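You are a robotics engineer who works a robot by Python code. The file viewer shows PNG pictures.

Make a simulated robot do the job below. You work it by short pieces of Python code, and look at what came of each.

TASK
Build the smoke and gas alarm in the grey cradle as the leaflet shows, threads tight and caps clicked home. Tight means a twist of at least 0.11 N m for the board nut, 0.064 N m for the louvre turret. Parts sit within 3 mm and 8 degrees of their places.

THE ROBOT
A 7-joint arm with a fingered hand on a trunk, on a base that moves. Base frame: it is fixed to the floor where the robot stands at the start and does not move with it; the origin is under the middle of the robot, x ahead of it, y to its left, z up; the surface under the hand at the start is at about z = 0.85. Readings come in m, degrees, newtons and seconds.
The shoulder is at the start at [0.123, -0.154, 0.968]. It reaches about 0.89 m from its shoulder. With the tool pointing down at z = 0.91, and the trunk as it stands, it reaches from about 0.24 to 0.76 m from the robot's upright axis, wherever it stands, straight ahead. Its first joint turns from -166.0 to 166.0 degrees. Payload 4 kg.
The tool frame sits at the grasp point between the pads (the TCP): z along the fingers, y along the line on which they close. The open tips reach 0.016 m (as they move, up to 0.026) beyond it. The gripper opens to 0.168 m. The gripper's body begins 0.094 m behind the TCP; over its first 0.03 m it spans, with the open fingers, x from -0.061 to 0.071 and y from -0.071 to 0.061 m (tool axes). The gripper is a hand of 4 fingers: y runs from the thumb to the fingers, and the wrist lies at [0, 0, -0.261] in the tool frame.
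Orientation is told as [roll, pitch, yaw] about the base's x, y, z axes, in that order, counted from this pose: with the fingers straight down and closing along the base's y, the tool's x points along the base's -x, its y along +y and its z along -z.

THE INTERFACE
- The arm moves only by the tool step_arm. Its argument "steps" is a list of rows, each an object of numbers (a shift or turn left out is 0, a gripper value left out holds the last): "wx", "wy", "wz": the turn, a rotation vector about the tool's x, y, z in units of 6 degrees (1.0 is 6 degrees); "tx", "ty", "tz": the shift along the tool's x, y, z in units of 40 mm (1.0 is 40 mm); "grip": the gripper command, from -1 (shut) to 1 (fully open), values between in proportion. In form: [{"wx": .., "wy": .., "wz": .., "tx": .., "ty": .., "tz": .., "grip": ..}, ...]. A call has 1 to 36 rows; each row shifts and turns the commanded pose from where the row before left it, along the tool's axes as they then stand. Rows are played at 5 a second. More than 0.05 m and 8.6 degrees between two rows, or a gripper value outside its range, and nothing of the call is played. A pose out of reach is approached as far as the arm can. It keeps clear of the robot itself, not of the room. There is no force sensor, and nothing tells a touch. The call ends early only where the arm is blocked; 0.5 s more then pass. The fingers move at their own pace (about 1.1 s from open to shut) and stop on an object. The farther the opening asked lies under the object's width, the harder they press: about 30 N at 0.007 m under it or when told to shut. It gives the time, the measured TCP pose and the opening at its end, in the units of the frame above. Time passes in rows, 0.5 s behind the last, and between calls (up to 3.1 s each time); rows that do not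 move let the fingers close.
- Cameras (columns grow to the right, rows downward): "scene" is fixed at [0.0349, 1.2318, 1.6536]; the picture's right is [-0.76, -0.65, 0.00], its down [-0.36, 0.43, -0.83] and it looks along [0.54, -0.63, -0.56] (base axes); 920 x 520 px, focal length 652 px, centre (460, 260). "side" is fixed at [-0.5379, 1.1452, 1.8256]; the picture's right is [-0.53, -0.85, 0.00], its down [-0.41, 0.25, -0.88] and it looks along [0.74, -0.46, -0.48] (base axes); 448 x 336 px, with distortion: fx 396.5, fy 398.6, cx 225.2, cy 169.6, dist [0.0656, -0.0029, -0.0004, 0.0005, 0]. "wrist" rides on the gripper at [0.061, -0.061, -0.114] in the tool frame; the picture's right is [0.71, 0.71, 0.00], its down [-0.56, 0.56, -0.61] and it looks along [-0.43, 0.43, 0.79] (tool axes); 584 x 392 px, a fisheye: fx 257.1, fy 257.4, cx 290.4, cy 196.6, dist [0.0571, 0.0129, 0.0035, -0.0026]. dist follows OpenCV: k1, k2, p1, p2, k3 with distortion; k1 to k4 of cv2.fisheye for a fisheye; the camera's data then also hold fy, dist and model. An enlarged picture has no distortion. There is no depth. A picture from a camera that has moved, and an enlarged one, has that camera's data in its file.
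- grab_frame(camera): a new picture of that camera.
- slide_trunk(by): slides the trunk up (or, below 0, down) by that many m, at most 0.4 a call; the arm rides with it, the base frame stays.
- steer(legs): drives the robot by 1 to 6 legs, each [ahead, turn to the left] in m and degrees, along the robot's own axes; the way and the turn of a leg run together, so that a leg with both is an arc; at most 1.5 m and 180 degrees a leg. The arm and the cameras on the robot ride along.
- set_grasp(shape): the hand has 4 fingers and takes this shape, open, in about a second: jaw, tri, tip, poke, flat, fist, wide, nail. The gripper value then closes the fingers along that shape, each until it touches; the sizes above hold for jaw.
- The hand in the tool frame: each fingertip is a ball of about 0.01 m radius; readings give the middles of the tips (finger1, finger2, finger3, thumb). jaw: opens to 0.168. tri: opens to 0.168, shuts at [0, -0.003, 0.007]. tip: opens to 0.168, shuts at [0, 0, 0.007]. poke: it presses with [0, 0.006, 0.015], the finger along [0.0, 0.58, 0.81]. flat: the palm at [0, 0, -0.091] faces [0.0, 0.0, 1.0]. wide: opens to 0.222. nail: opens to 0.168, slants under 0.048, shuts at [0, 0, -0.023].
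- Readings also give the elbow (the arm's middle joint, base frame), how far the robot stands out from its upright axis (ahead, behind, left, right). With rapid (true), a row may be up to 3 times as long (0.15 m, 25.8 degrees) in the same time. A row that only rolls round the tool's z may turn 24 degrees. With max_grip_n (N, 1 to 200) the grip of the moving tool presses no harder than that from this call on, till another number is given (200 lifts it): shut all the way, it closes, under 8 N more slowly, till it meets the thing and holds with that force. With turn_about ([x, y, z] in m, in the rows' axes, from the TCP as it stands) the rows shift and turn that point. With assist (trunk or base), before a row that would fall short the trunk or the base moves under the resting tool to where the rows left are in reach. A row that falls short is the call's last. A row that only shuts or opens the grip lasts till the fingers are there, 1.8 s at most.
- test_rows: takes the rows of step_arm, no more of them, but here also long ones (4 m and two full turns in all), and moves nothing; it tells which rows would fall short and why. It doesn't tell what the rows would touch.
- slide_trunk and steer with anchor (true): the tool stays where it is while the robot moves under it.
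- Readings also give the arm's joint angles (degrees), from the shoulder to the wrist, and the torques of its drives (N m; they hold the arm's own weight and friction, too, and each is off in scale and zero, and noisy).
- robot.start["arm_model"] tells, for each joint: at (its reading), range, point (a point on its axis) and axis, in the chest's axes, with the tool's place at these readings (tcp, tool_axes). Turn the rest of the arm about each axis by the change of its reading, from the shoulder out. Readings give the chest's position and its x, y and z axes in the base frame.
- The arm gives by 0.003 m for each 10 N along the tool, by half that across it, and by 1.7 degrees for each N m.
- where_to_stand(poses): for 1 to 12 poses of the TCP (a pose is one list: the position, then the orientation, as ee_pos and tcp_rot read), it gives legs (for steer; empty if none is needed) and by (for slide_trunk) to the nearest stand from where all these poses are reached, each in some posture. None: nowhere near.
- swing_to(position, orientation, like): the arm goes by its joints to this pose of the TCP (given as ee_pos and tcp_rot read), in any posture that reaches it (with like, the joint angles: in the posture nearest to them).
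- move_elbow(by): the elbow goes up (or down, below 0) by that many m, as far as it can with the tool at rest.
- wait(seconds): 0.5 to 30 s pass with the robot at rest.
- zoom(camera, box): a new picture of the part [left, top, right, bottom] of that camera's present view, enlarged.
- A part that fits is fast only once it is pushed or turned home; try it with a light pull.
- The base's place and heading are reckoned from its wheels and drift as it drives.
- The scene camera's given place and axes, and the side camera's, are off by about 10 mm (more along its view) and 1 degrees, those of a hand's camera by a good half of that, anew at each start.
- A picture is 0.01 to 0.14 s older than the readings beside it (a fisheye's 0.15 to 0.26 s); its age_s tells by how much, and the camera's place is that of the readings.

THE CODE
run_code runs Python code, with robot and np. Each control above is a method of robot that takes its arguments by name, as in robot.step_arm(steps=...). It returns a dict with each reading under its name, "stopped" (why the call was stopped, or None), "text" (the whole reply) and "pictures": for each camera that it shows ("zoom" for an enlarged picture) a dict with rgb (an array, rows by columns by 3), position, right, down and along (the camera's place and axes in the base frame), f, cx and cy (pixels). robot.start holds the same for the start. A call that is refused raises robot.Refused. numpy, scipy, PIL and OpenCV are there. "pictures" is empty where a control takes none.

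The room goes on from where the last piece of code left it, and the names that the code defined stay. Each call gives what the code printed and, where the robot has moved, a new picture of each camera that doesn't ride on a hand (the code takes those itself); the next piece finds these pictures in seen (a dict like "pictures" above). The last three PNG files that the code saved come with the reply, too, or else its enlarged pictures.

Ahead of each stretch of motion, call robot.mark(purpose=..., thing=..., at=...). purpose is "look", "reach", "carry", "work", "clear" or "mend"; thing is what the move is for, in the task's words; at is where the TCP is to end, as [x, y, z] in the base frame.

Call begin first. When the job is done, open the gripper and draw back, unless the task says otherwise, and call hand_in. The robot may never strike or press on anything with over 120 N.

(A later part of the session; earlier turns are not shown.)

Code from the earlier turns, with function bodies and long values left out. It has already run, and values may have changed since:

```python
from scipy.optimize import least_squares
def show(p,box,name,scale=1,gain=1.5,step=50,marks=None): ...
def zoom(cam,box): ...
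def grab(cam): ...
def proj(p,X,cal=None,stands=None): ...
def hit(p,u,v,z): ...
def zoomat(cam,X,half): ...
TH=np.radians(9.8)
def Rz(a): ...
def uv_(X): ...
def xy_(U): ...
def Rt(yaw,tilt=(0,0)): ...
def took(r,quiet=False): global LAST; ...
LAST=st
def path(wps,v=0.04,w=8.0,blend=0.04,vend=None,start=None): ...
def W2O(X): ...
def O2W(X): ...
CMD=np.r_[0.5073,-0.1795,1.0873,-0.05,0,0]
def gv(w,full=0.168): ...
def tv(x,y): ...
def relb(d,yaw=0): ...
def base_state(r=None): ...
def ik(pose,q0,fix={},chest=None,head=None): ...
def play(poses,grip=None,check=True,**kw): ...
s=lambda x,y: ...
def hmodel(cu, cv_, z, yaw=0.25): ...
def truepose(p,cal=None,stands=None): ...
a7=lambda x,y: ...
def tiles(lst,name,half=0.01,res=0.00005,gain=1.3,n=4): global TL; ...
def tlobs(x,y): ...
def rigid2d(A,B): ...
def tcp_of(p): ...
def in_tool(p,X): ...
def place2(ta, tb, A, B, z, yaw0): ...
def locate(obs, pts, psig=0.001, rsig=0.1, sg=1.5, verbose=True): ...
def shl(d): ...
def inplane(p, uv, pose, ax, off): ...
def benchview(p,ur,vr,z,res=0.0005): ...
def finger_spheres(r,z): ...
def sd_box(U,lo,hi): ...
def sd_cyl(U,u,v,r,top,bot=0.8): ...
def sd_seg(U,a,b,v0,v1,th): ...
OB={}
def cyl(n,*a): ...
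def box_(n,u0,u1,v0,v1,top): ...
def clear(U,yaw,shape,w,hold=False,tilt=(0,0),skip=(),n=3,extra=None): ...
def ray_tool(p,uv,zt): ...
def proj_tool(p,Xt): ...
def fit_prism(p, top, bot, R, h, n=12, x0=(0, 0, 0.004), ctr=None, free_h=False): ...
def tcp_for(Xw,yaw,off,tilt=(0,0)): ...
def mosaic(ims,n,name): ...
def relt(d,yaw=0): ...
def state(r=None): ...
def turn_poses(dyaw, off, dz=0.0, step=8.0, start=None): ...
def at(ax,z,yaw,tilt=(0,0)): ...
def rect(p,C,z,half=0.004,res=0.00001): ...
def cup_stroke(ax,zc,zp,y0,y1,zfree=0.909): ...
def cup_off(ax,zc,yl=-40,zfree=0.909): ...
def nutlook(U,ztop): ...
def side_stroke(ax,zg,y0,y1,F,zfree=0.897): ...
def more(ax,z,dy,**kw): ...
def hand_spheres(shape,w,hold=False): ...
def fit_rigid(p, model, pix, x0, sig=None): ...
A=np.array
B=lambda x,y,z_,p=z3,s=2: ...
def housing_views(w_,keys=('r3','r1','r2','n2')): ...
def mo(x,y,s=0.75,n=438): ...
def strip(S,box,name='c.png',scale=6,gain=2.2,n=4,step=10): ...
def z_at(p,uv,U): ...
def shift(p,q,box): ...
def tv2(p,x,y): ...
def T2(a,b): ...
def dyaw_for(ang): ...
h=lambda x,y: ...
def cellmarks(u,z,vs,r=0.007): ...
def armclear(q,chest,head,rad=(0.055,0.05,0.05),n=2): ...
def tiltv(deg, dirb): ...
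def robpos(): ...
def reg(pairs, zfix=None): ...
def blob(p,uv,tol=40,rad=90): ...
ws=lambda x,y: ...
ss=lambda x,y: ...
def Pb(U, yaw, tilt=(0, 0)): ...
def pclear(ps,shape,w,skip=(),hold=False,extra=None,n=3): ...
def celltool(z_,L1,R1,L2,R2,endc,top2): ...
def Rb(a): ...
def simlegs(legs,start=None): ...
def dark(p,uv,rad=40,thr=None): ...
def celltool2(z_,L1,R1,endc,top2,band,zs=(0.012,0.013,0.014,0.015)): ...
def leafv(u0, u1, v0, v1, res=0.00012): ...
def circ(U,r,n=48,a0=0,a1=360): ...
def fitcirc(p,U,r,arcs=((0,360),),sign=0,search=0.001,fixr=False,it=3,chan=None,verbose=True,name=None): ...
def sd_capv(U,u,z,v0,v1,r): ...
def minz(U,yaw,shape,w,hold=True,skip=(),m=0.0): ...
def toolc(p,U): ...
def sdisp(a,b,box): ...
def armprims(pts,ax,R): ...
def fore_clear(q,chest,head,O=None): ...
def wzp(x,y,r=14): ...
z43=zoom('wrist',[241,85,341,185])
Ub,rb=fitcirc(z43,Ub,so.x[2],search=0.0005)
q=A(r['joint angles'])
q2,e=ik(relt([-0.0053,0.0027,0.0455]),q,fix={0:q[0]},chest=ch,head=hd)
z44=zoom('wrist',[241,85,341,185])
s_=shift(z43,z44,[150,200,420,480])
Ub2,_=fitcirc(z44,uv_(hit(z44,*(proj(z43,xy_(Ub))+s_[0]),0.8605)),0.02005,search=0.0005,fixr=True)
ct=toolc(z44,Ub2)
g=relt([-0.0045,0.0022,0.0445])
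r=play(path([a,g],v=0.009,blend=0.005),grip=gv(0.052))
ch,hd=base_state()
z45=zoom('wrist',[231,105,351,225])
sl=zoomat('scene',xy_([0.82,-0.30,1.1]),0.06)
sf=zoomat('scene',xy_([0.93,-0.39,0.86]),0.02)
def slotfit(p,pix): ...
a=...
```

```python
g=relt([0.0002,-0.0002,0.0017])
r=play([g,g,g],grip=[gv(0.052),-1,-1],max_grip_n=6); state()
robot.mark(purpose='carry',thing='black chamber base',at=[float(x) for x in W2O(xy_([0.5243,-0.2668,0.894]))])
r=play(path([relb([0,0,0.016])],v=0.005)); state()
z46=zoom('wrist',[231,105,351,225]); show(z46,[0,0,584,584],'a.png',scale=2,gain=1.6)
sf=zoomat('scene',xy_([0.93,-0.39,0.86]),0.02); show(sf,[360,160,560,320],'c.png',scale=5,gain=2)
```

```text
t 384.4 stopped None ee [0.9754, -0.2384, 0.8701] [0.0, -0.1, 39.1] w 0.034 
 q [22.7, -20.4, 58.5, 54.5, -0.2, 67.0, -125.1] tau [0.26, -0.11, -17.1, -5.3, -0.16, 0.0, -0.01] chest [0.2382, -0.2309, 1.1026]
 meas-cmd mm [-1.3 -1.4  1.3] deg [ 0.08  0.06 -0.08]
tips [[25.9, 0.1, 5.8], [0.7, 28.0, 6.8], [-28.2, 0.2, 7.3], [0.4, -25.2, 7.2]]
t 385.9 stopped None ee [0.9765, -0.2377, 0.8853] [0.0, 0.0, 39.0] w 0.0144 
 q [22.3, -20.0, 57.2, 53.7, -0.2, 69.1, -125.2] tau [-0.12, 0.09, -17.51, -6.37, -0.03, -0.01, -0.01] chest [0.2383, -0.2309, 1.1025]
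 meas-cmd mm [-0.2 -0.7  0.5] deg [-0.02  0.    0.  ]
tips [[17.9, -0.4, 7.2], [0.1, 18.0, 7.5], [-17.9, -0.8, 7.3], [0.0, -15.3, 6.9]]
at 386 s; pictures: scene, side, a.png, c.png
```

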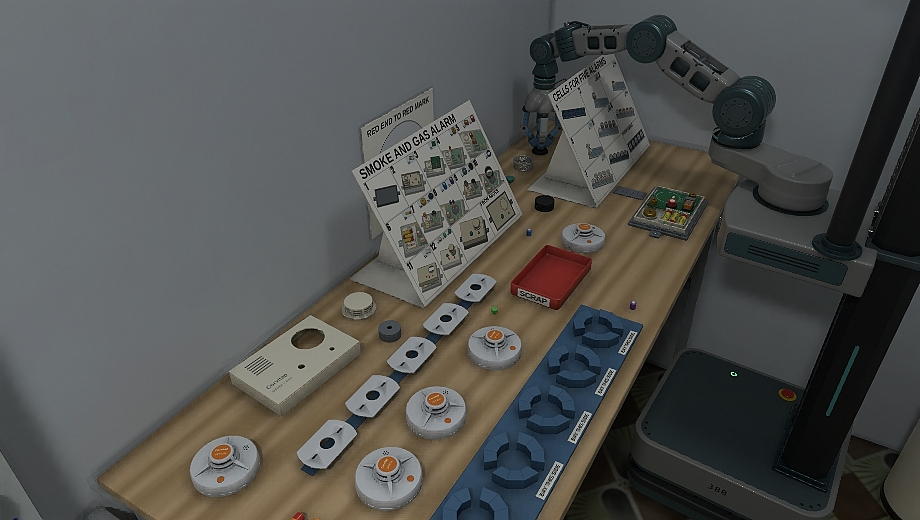

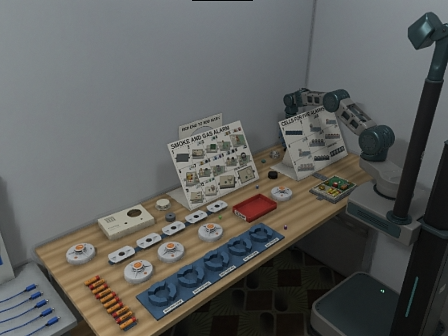

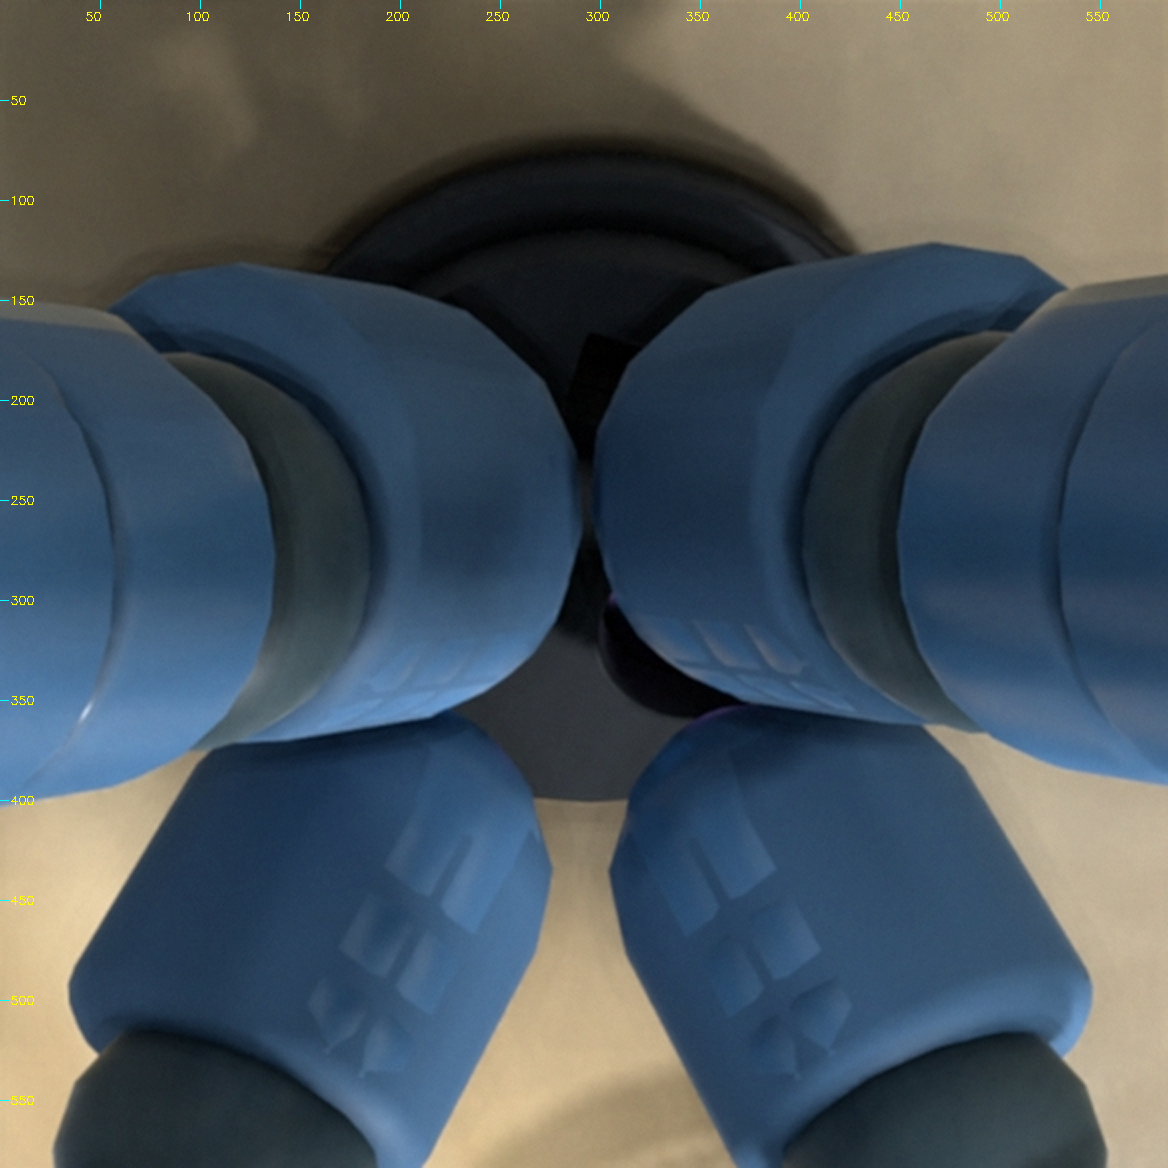

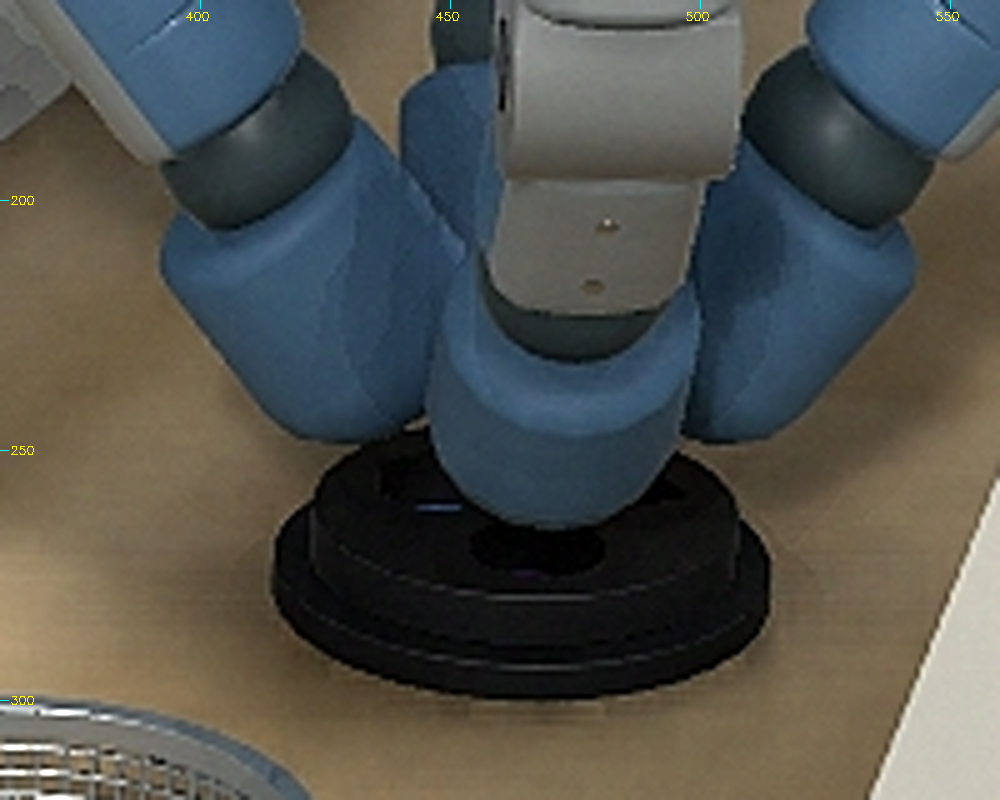

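```python
Ub3,_=fitcirc(z46,uv_(hit(z46,*h(592,530),0.8603)),0.02005,arcs=((240,275),(65,85)),search=0.002,fixr=True); ct=toolc(z46,Ub3); print(ct)
robot.mark(purpose='mend',thing='black chamber base',at=[float(x) for x in relb([0,0,-0.017])[:3]])
g=relt([0.0006,0.0002,0.0168]); ps=[CMD.copy()]+path([g],v=0.005)
r=play(ps,grip=gv(0.053),max_grip_n=200); state()
z47=zoom('wrist',[231,105,351,225]); b,rb=fitcirc(z47,uv_(hit(z47,*h(578,650),0.8603)),0.02005,search=0.0015,fixr=True); print(toolc(z47,b))
show(z47,[0,0,584,584],'a.png',scale=1.5,gain=1.6,marks=proj(z47,circ(b,0.02005,24)))
```

```text
c [ 0.93138 -0.38769  0.8603 ] D mm 40.1 med res 0.088 inl 0.53
[ 1.09  0.22 25.37]
t 388.5 stopped None ee [0.9768, -0.2381, 0.8676] [0.1, -0.1, 39.1] w 0.0522 
 q [22.5, -20.2, 58.7, 54.5, -0.2, 66.8, -125.2] tau [-0.37, 0.27, -17.54, -5.99, 0.06, -0.02, -0.01] chest [0.2382, -0.2309, 1.1026]
 meas-cmd mm [ 0.7 -0.8 -0.4] deg [ 0.08  0.14 -0.01]
tips [[35.7, -0.2, 6.3], [-0.3, 36.2, 6.7], [-35.8, 0.2, 6.2], [-0.1, -36.2, 7.2]]
c [ 0.93121 -0.38824  0.8603 ] D mm 40.1 med res 0.272 inl 0.26
[ 1.15 -0.09  7.26]
at 389 s; pictures: scene, side, a.png
```

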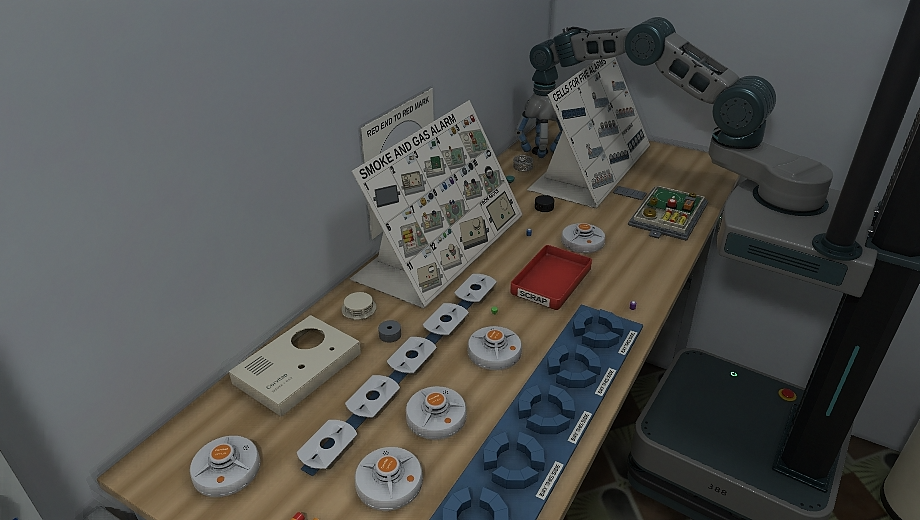

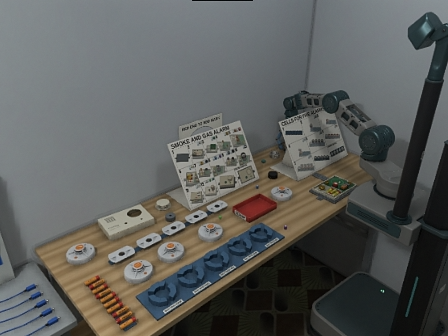

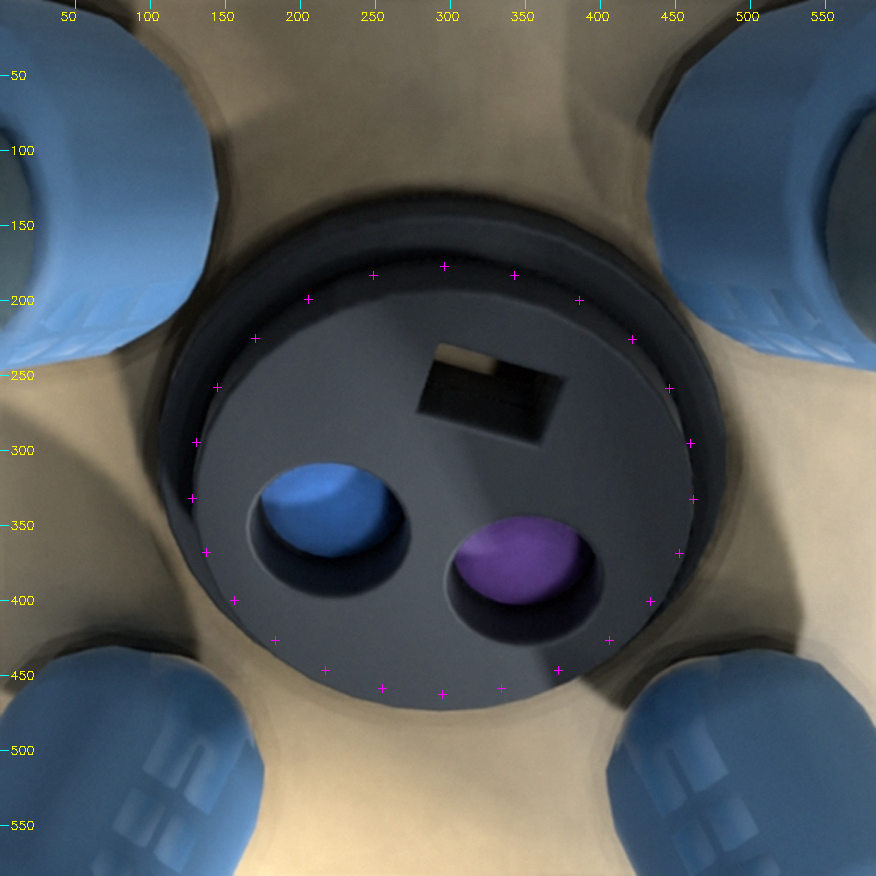

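```python
g=CMD.copy()
r=play([g]*3,grip=-1,max_grip_n=8); state()
r=play([g]*3); state()
z48=zoom('wrist',[231,105,351,225]); show(z48,[0,0,584,584],'a.png',scale=1.5,gain=1.6)
sf=zoomat('scene',xy_([0.93,-0.39,0.86]),0.02); show(sf,[360,160,560,320],'c.png',scale=5,gain=2)
```

```text
t 389.7 stopped None ee [0.977, -0.2379, 0.8676] [0.0, -0.1, 39.1] w 0.0362 
 q [22.4, -20.1, 58.7, 54.4, -0.2, 66.9, -125.2] tau [0.49, -0.01, -17.17, -5.84, -0.12, -0.08, 0.04] chest [0.2383, -0.2309, 1.1025]
 meas-cmd mm [ 0.9 -0.6 -0.4] deg [ 0.08  0.06 -0.08]
tips [[26.8, -0.6, 7.0], [0.0, 29.4, 5.9], [-28.4, -0.1, 6.2], [-0.5, -24.3, 5.7]]
t 390.4 stopped None ee [0.977, -0.2379, 0.8678] [0.1, -0.1, 39.1] w 0.0365 
 q [22.5, -20.1, 58.7, 54.4, -0.3, 66.8, -125.1] tau [0.43, -0.07, -17.61, -5.76, -0.09, -0.07, -0.01] chest [0.2382, -0.2309, 1.1025]
 meas-cmd mm [ 0.9 -0.6 -0.2] deg [ 0.08  0.14 -0.01]
tips [[25.8, -0.2, 5.5], [0.8, 29.5, 6.8], [-28.4, -0.1, 6.2], [-0.5, -24.3, 5.7]]
at 390 s; pictures: scene, side, a.png, c.png
```

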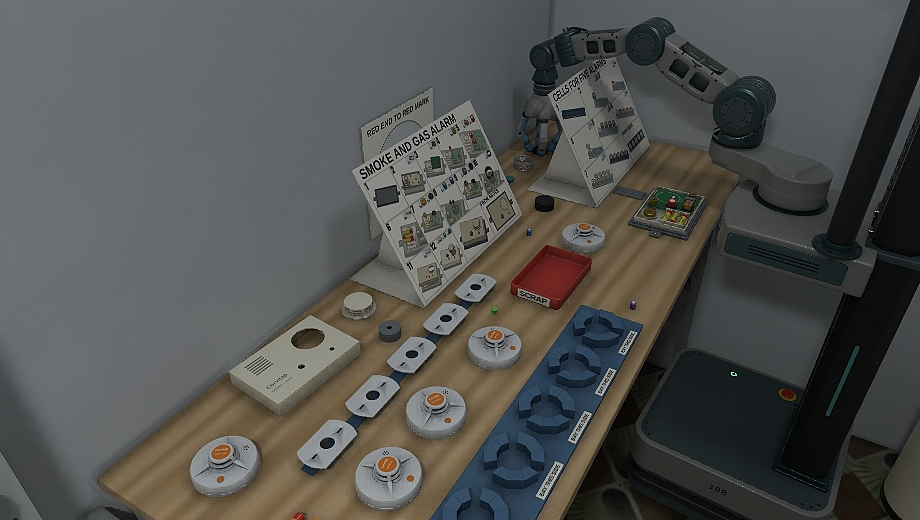

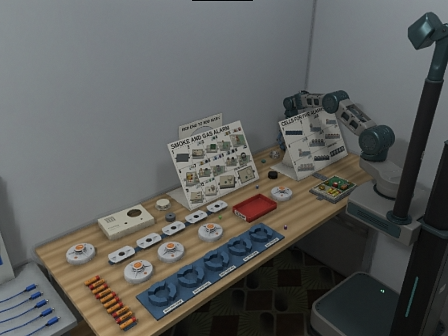

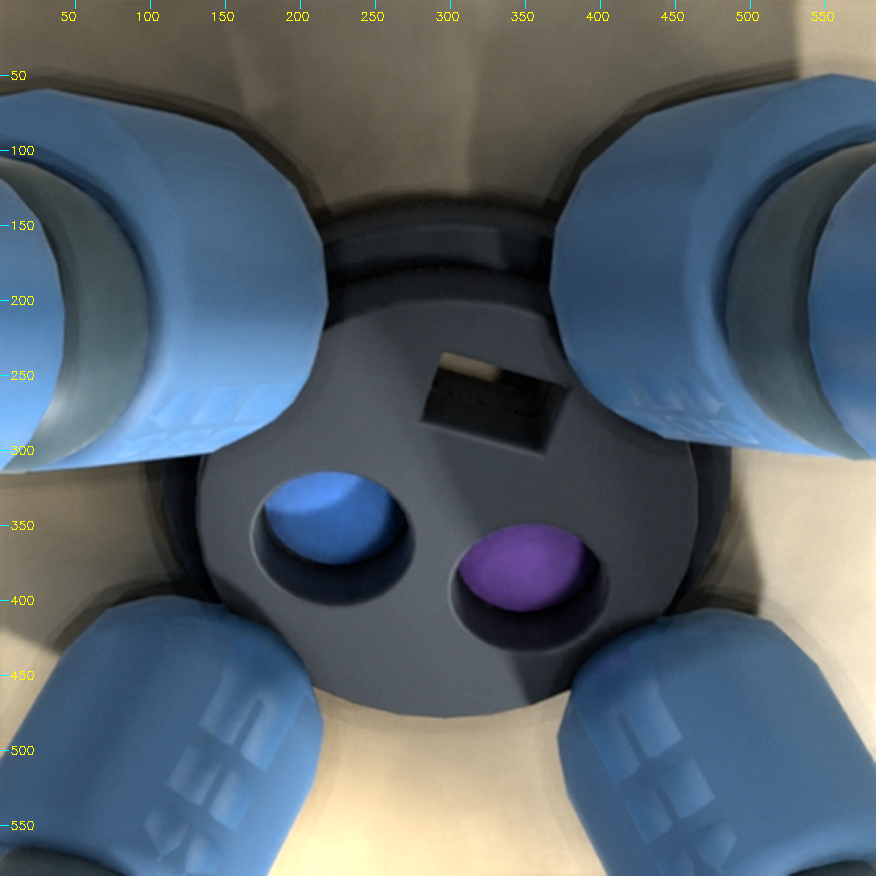

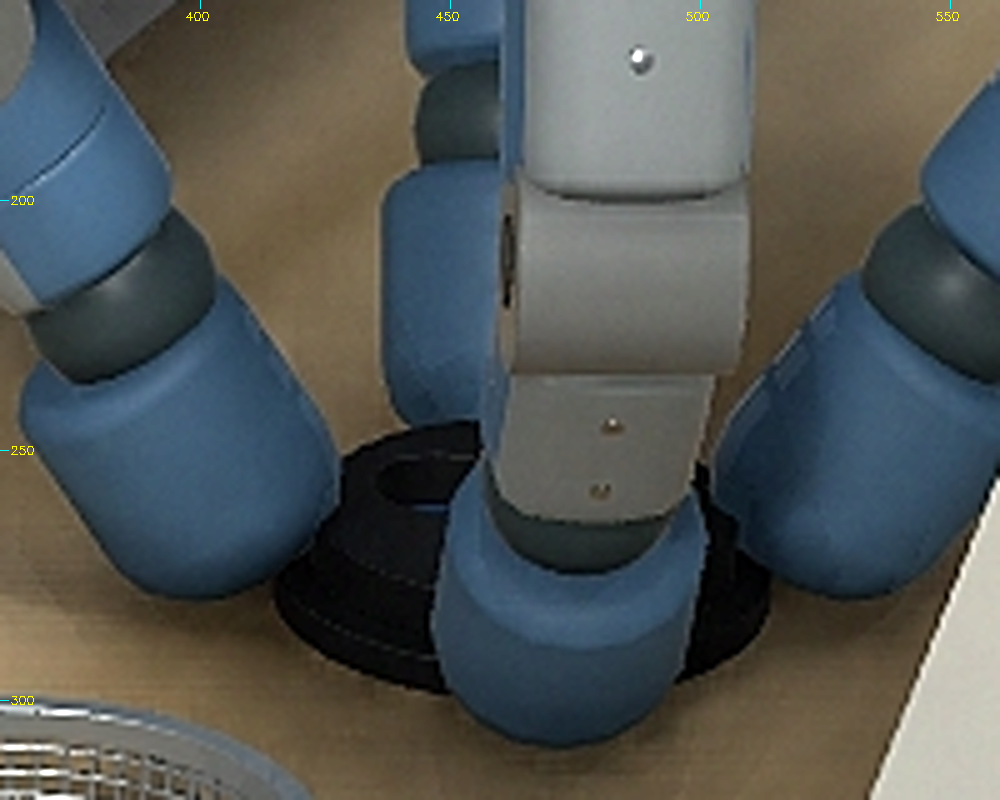

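```python
robot.mark(purpose='carry',thing='black chamber base',at=[float(x) for x in W2O(xy_([0.5243,-0.2668,0.89]))])
r=play(path([relb([0,0,0.016])],v=0.005)); state()
z49=zoom('wrist',[231,105,351,225]); show(z49,[0,0,584,584],'a.png',scale=2,gain=1.8); print(shift(z48,z49,[160,225,410,440]))
```

```text
t 391.8 stopped None ee [0.9769, -0.2385, 0.8849] [0.1, -0.2, 39.0] w 0.0362 
 q [22.2, -19.8, 57.2, 53.9, -0.2, 68.9, -125.3] tau [-0.15, 0.23, -17.8, -6.32, -0.02, 0.03, -0.04] chest [0.2384, -0.2309, 1.1025]
 meas-cmd mm [ 0.8 -1.2  0.9] deg [-0.02  0.2  -0.09]
tips [[25.8, -0.2, 5.5], [0.8, 29.5, 6.8], [-28.4, -0.1, 6.2], [-0.5, -24.3, 5.7]]
(array([-0.12, -1.64]), 0.978)
at 392 s; pictures: scene, side, a.png
```

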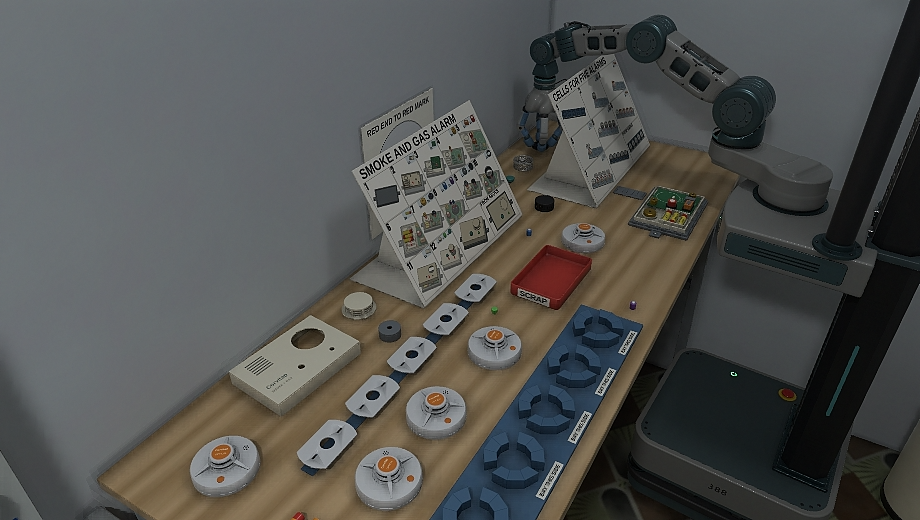

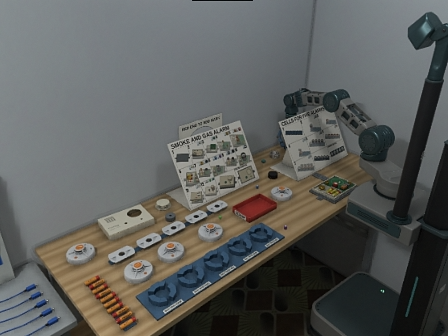

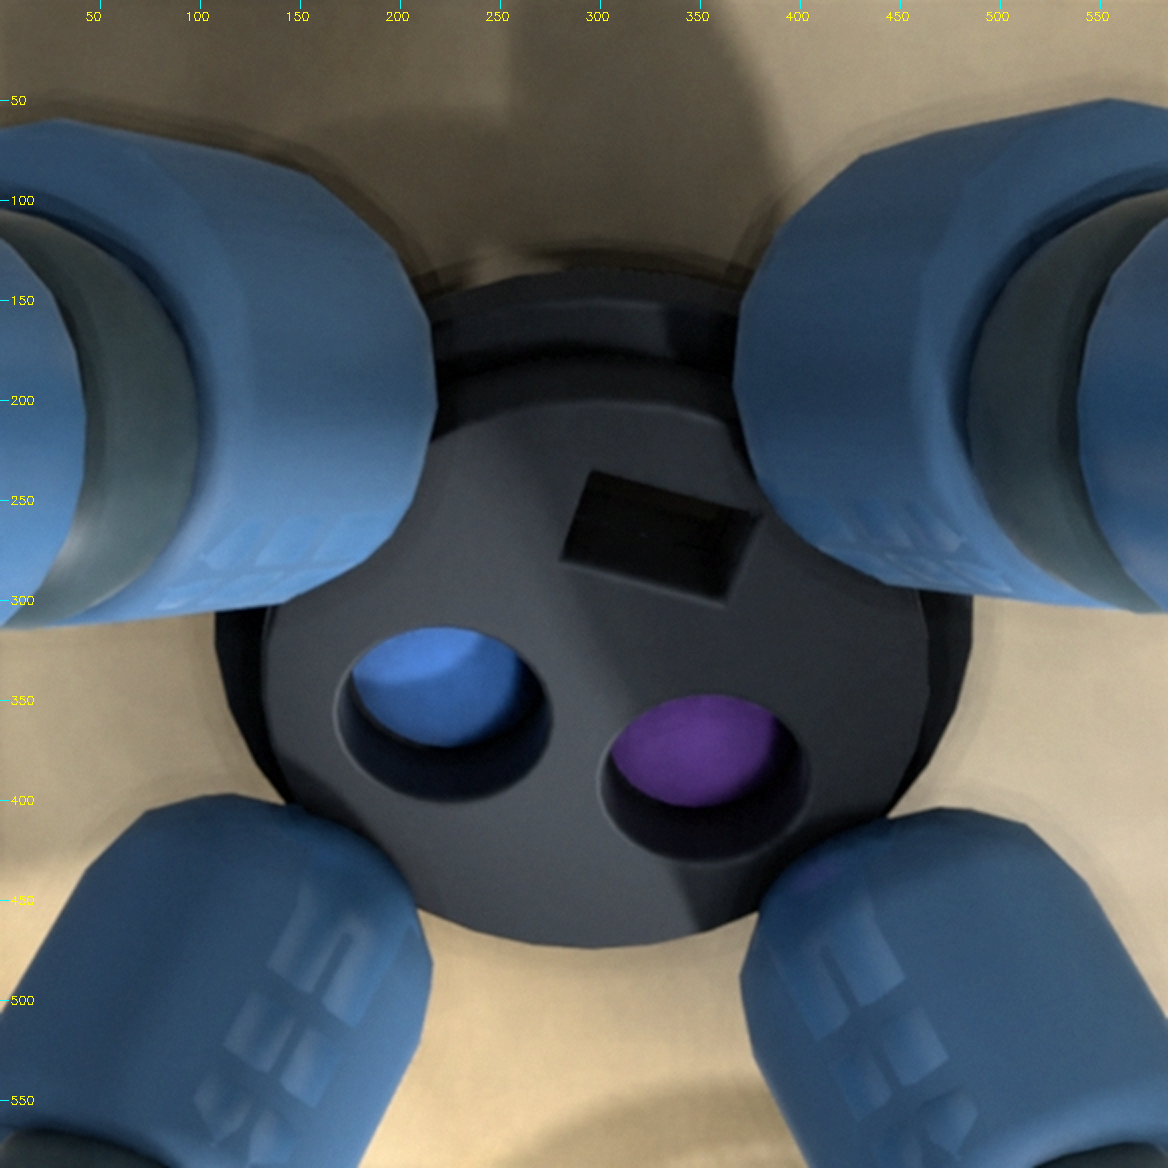

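```python
for zt in (0.006,0.0075,0.009):
    E=A([ray_tool(z49,h(*p),zt)[:2] for p in [(600,400),(263,680),(930,660),(596,948),(440,437),(720,420),(420,910),(760,912)]]); so=least_squares(lambda x:np.linalg.norm(E-x[:2],axis=1)-x[2],[0,0,0.02])
    SLt=A([ray_tool(z49,h(*p),zt)[:2] for p in [(593,468),(765,513),(725,606),(560,559)]]); cs=SLt.mean(0)
    hb=ray_tool(z49,h(443,714),zt)[:2]; hp=ray_tool(z49,h(704,778),zt)[:2]
    print(zt,'c',(so.x[:2]*1000).round(2),'D',round(so.x[2]*2000,2),'slot',(cs*1000).round(2),round(np.linalg.norm(cs-so.x[:2])*1000,2),'dir',np.degrees(np.arctan2(*(cs-so.x[:2])[::-1])).round(1),'edge',np.degrees(np.arctan2(*((SLt[1]-SLt[0])+(SLt[2]-SLt[3]))[::-1])).round(1)-90,'holes',np.degrees(np.arctan2(*(hp-hb)[::-1])).round(1)-90,round(np.linalg.norm(hp-hb)*1000,2))
    if zt==0.0075: CHc=np.r_[so.x[:2],zt]; CHs=np.r_[cs,zt]
def hand_real(tips=None):
    tips=A(tips or LAST['fingertips']); S=[];N=[]
    for tp,d,nm in zip(tips,[(1,0),(0,1),(-1,0),(0,-1)],['f1','f2','f3','th']):
        for i,(a,b,c) in enumerate(finger_spheres(tp[:2]@A(d),tp[2])): S.append([a*d[0],a*d[1],b,c]); N.append(nm+str(i))
    return A(S),N
def minz_real(U,yaw,grow=0,skip=()):
    T=A(LAST['fingertips']); T[:,:2]+=grow*A([(1,0),(0,1),(-1,0),(0,-1)]); S,N=hand_real(T.tolist()); out={}
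    for z in np.arange(0.93,0.86,-0.0005):
        C=A([U[0],U[1],z])+S[:,:3]@(Rz(-TH)@Rt(yaw)).T
        for k,f in OB.items():
            if k in skip or k in out: continue
            d=f(C)-S[:,3]
            if d.min()<0: out[k]=(round(z+0.0005,4),N[d.argmin()])
        if len(out)>=3: break
    return out
OB.pop('chamber',None)
sd_=(CHs-CHc); ang=np.degrees(np.arctan2(*(Rz(-TH)@Rt(0)@sd_)[1::-1])); ywS=((180-ang)+180)%360-180; print('seat yaw',ywS)
Useat=A([0.5243,-0.2668,0])-(Rz(-TH)@Rt(ywS)@CHc)*[1,1,0]; print(Useat, minz_real(Useat,ywS), minz_real(Useat,ywS,0.004))
```

```text
0.006 c [0.29 1.26] D 39.23 slot [10.64 -3.86] 11.55 dir -26.3 edge -27.700000000000003 holes -28.4 16.6
0.0075 c [-0.39  1.96] D 39.71 slot [10.09 -3.22] 11.69 dir -26.3 edge -27.700000000000003 holes -28.4 16.81
0.009 c [-1.07  2.66] D 40.2 slot [ 9.54 -2.59] 11.84 dir -26.3 edge -27.700000000000003 holes -28.4 17.01
seat yaw -16.507440588444865
[ 0.52307987 -0.26838382  0.        ] {'nut1': (np.float64(0.8915), 'f27'), 'board': (np.float64(0.889), 'f29'), 'relay': (np.float64(0.888), 'f18')} {'nut1': (np.float64(0.8955), 'f28'), 'relay': (np.float64(0.8915), 'f18'), 'orangeS': (np.float64(0.8905), 'f17')}
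at 392 s; pictures: none, as the robot has not moved
```

```python
CHc=A([-0.00075,0.00233,0.0083]); sd_=A([np.cos(np.radians(-27.5)),np.sin(np.radians(-27.5)),0]); CHs=CHc+0.012*sd_
ang=np.degrees(np.arctan2(*(Rz(-TH)@Rt(0)@sd_)[1::-1])); ywS=((180-ang)+180)%360-180; Useat=A([0.5243,-0.2668,0])-(Rz(-TH)@Rt(ywS)@CHc)*[1,1,0]; print(ywS,Useat)
LD=A([[CHc[0]+0.0185*np.cos(t),CHc[1]+0.0185*np.sin(t),0.013,0.005] for t in np.arange(16)*np.pi/8])
here=uv_(O2W(CMD[:3]))
wp=[Pb([here[0]-0.001,here[1],0.98],40),Pb([0.921,-0.385,1.07],40),Pb([0.868,-0.375,1.17],40),Pb([0.77,-0.345,1.178],35),Pb([0.63,-0.295,1.07],10),Pb([0.535,-0.268,0.97],ywS),Pb([Useat[0],Useat[1],0.915],ywS)]
ps=path(wp,v=0.03,w=8,blend=0.04); print(len(ps),pclear(ps,'jaw',0.037,n=4,extra=LD))
r=play(ps); state()
w50=grab('wrist'); z50=zoom('wrist',[221,70,361,210]); show(z50,[0,0,584,584],'a.png',scale=2,gain=1.3,marks=proj(z50,circ([0.5243,-0.2668,0.8723],0.0279,36)))
```

```text
-17.700000000000045 [ 0.52255887 -0.26852042  0.        ]
28 [(17.8, 'relay', 'f19', 27), (18.0, 'redS', 'load', 27), (18.5, 'orangeS', 'f18', 27), (19.4, 'nut1', 'f28', 27)]
t 398.4 stopped None ee [0.5517, -0.1818, 0.9133] [0.1, -0.1, -18.8] w 0.0 
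 q [51.3, -94.8, -8.4, 147.8, 0.1, 40.6, -21.8] tau [0.74, 0.07, -4.73, -4.22, -0.11, -0.01, 0.0] chest [0.2381, -0.2305, 1.1038]
 meas-cmd mm [-1.5  1.  -1.7] deg [-0.12  0.06 -0.13]
tips [[10.6, 0.4, 9.9], [-0.5, 9.6, 7.3], [-11.1, 0.8, 8.3], [0.2, -10.0, 8.0]]
at 398 s; pictures: scene, side, a.png
```

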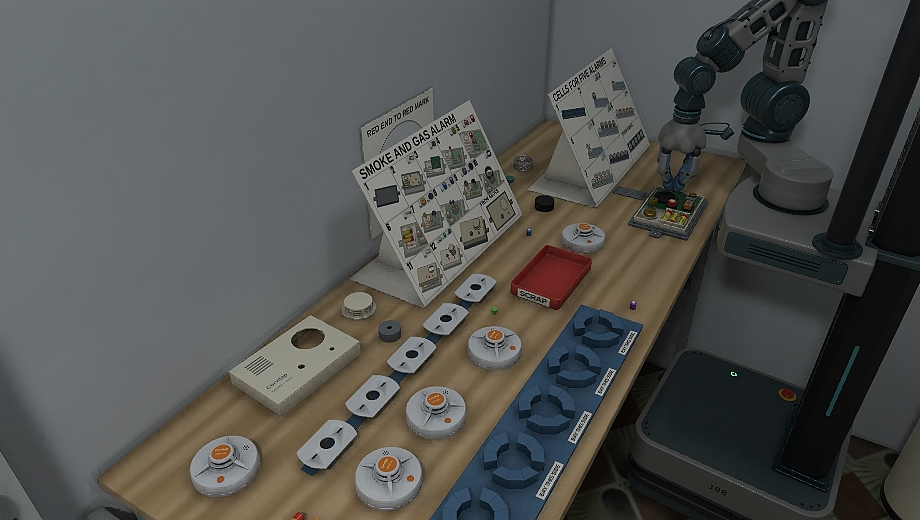

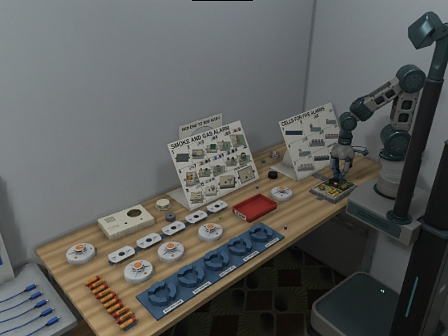

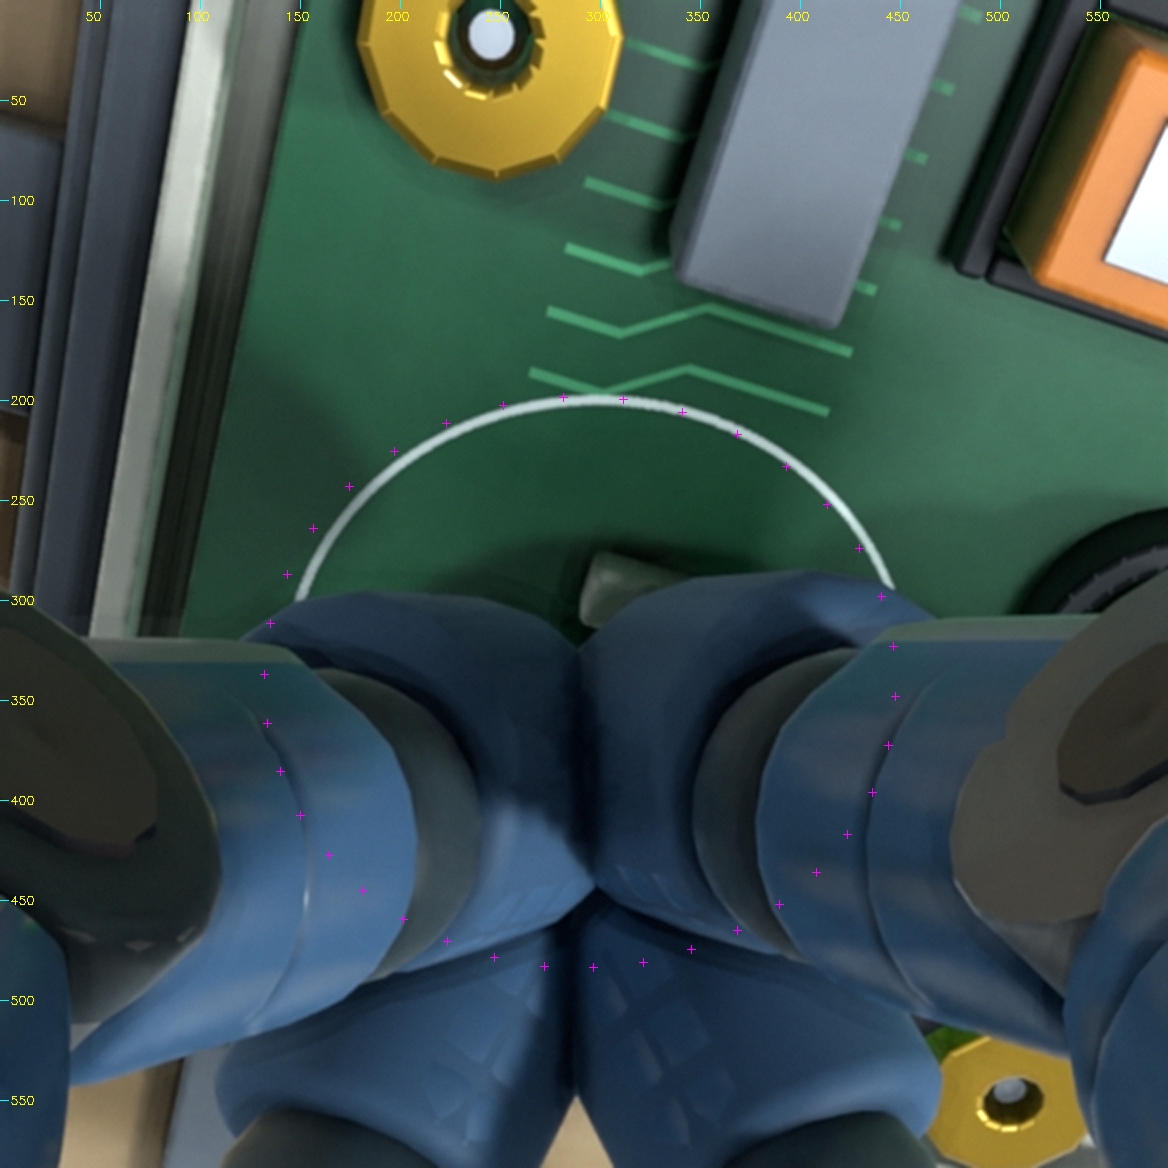

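```python
s1=zoom('scene',[480,100,700,224]); show(s1,[0,0,920,520],'a.png',scale=1.9,gain=1.8)
d1=zoom('side',[245,120,375,217]); show(d1,[0,0,448,336],'b.png',scale=3,gain=1.7)
show(w50,[0,0,584,392],'c.png',scale=2)
```

```text
at 398 s; pictures: a.png, b.png, c.png
```

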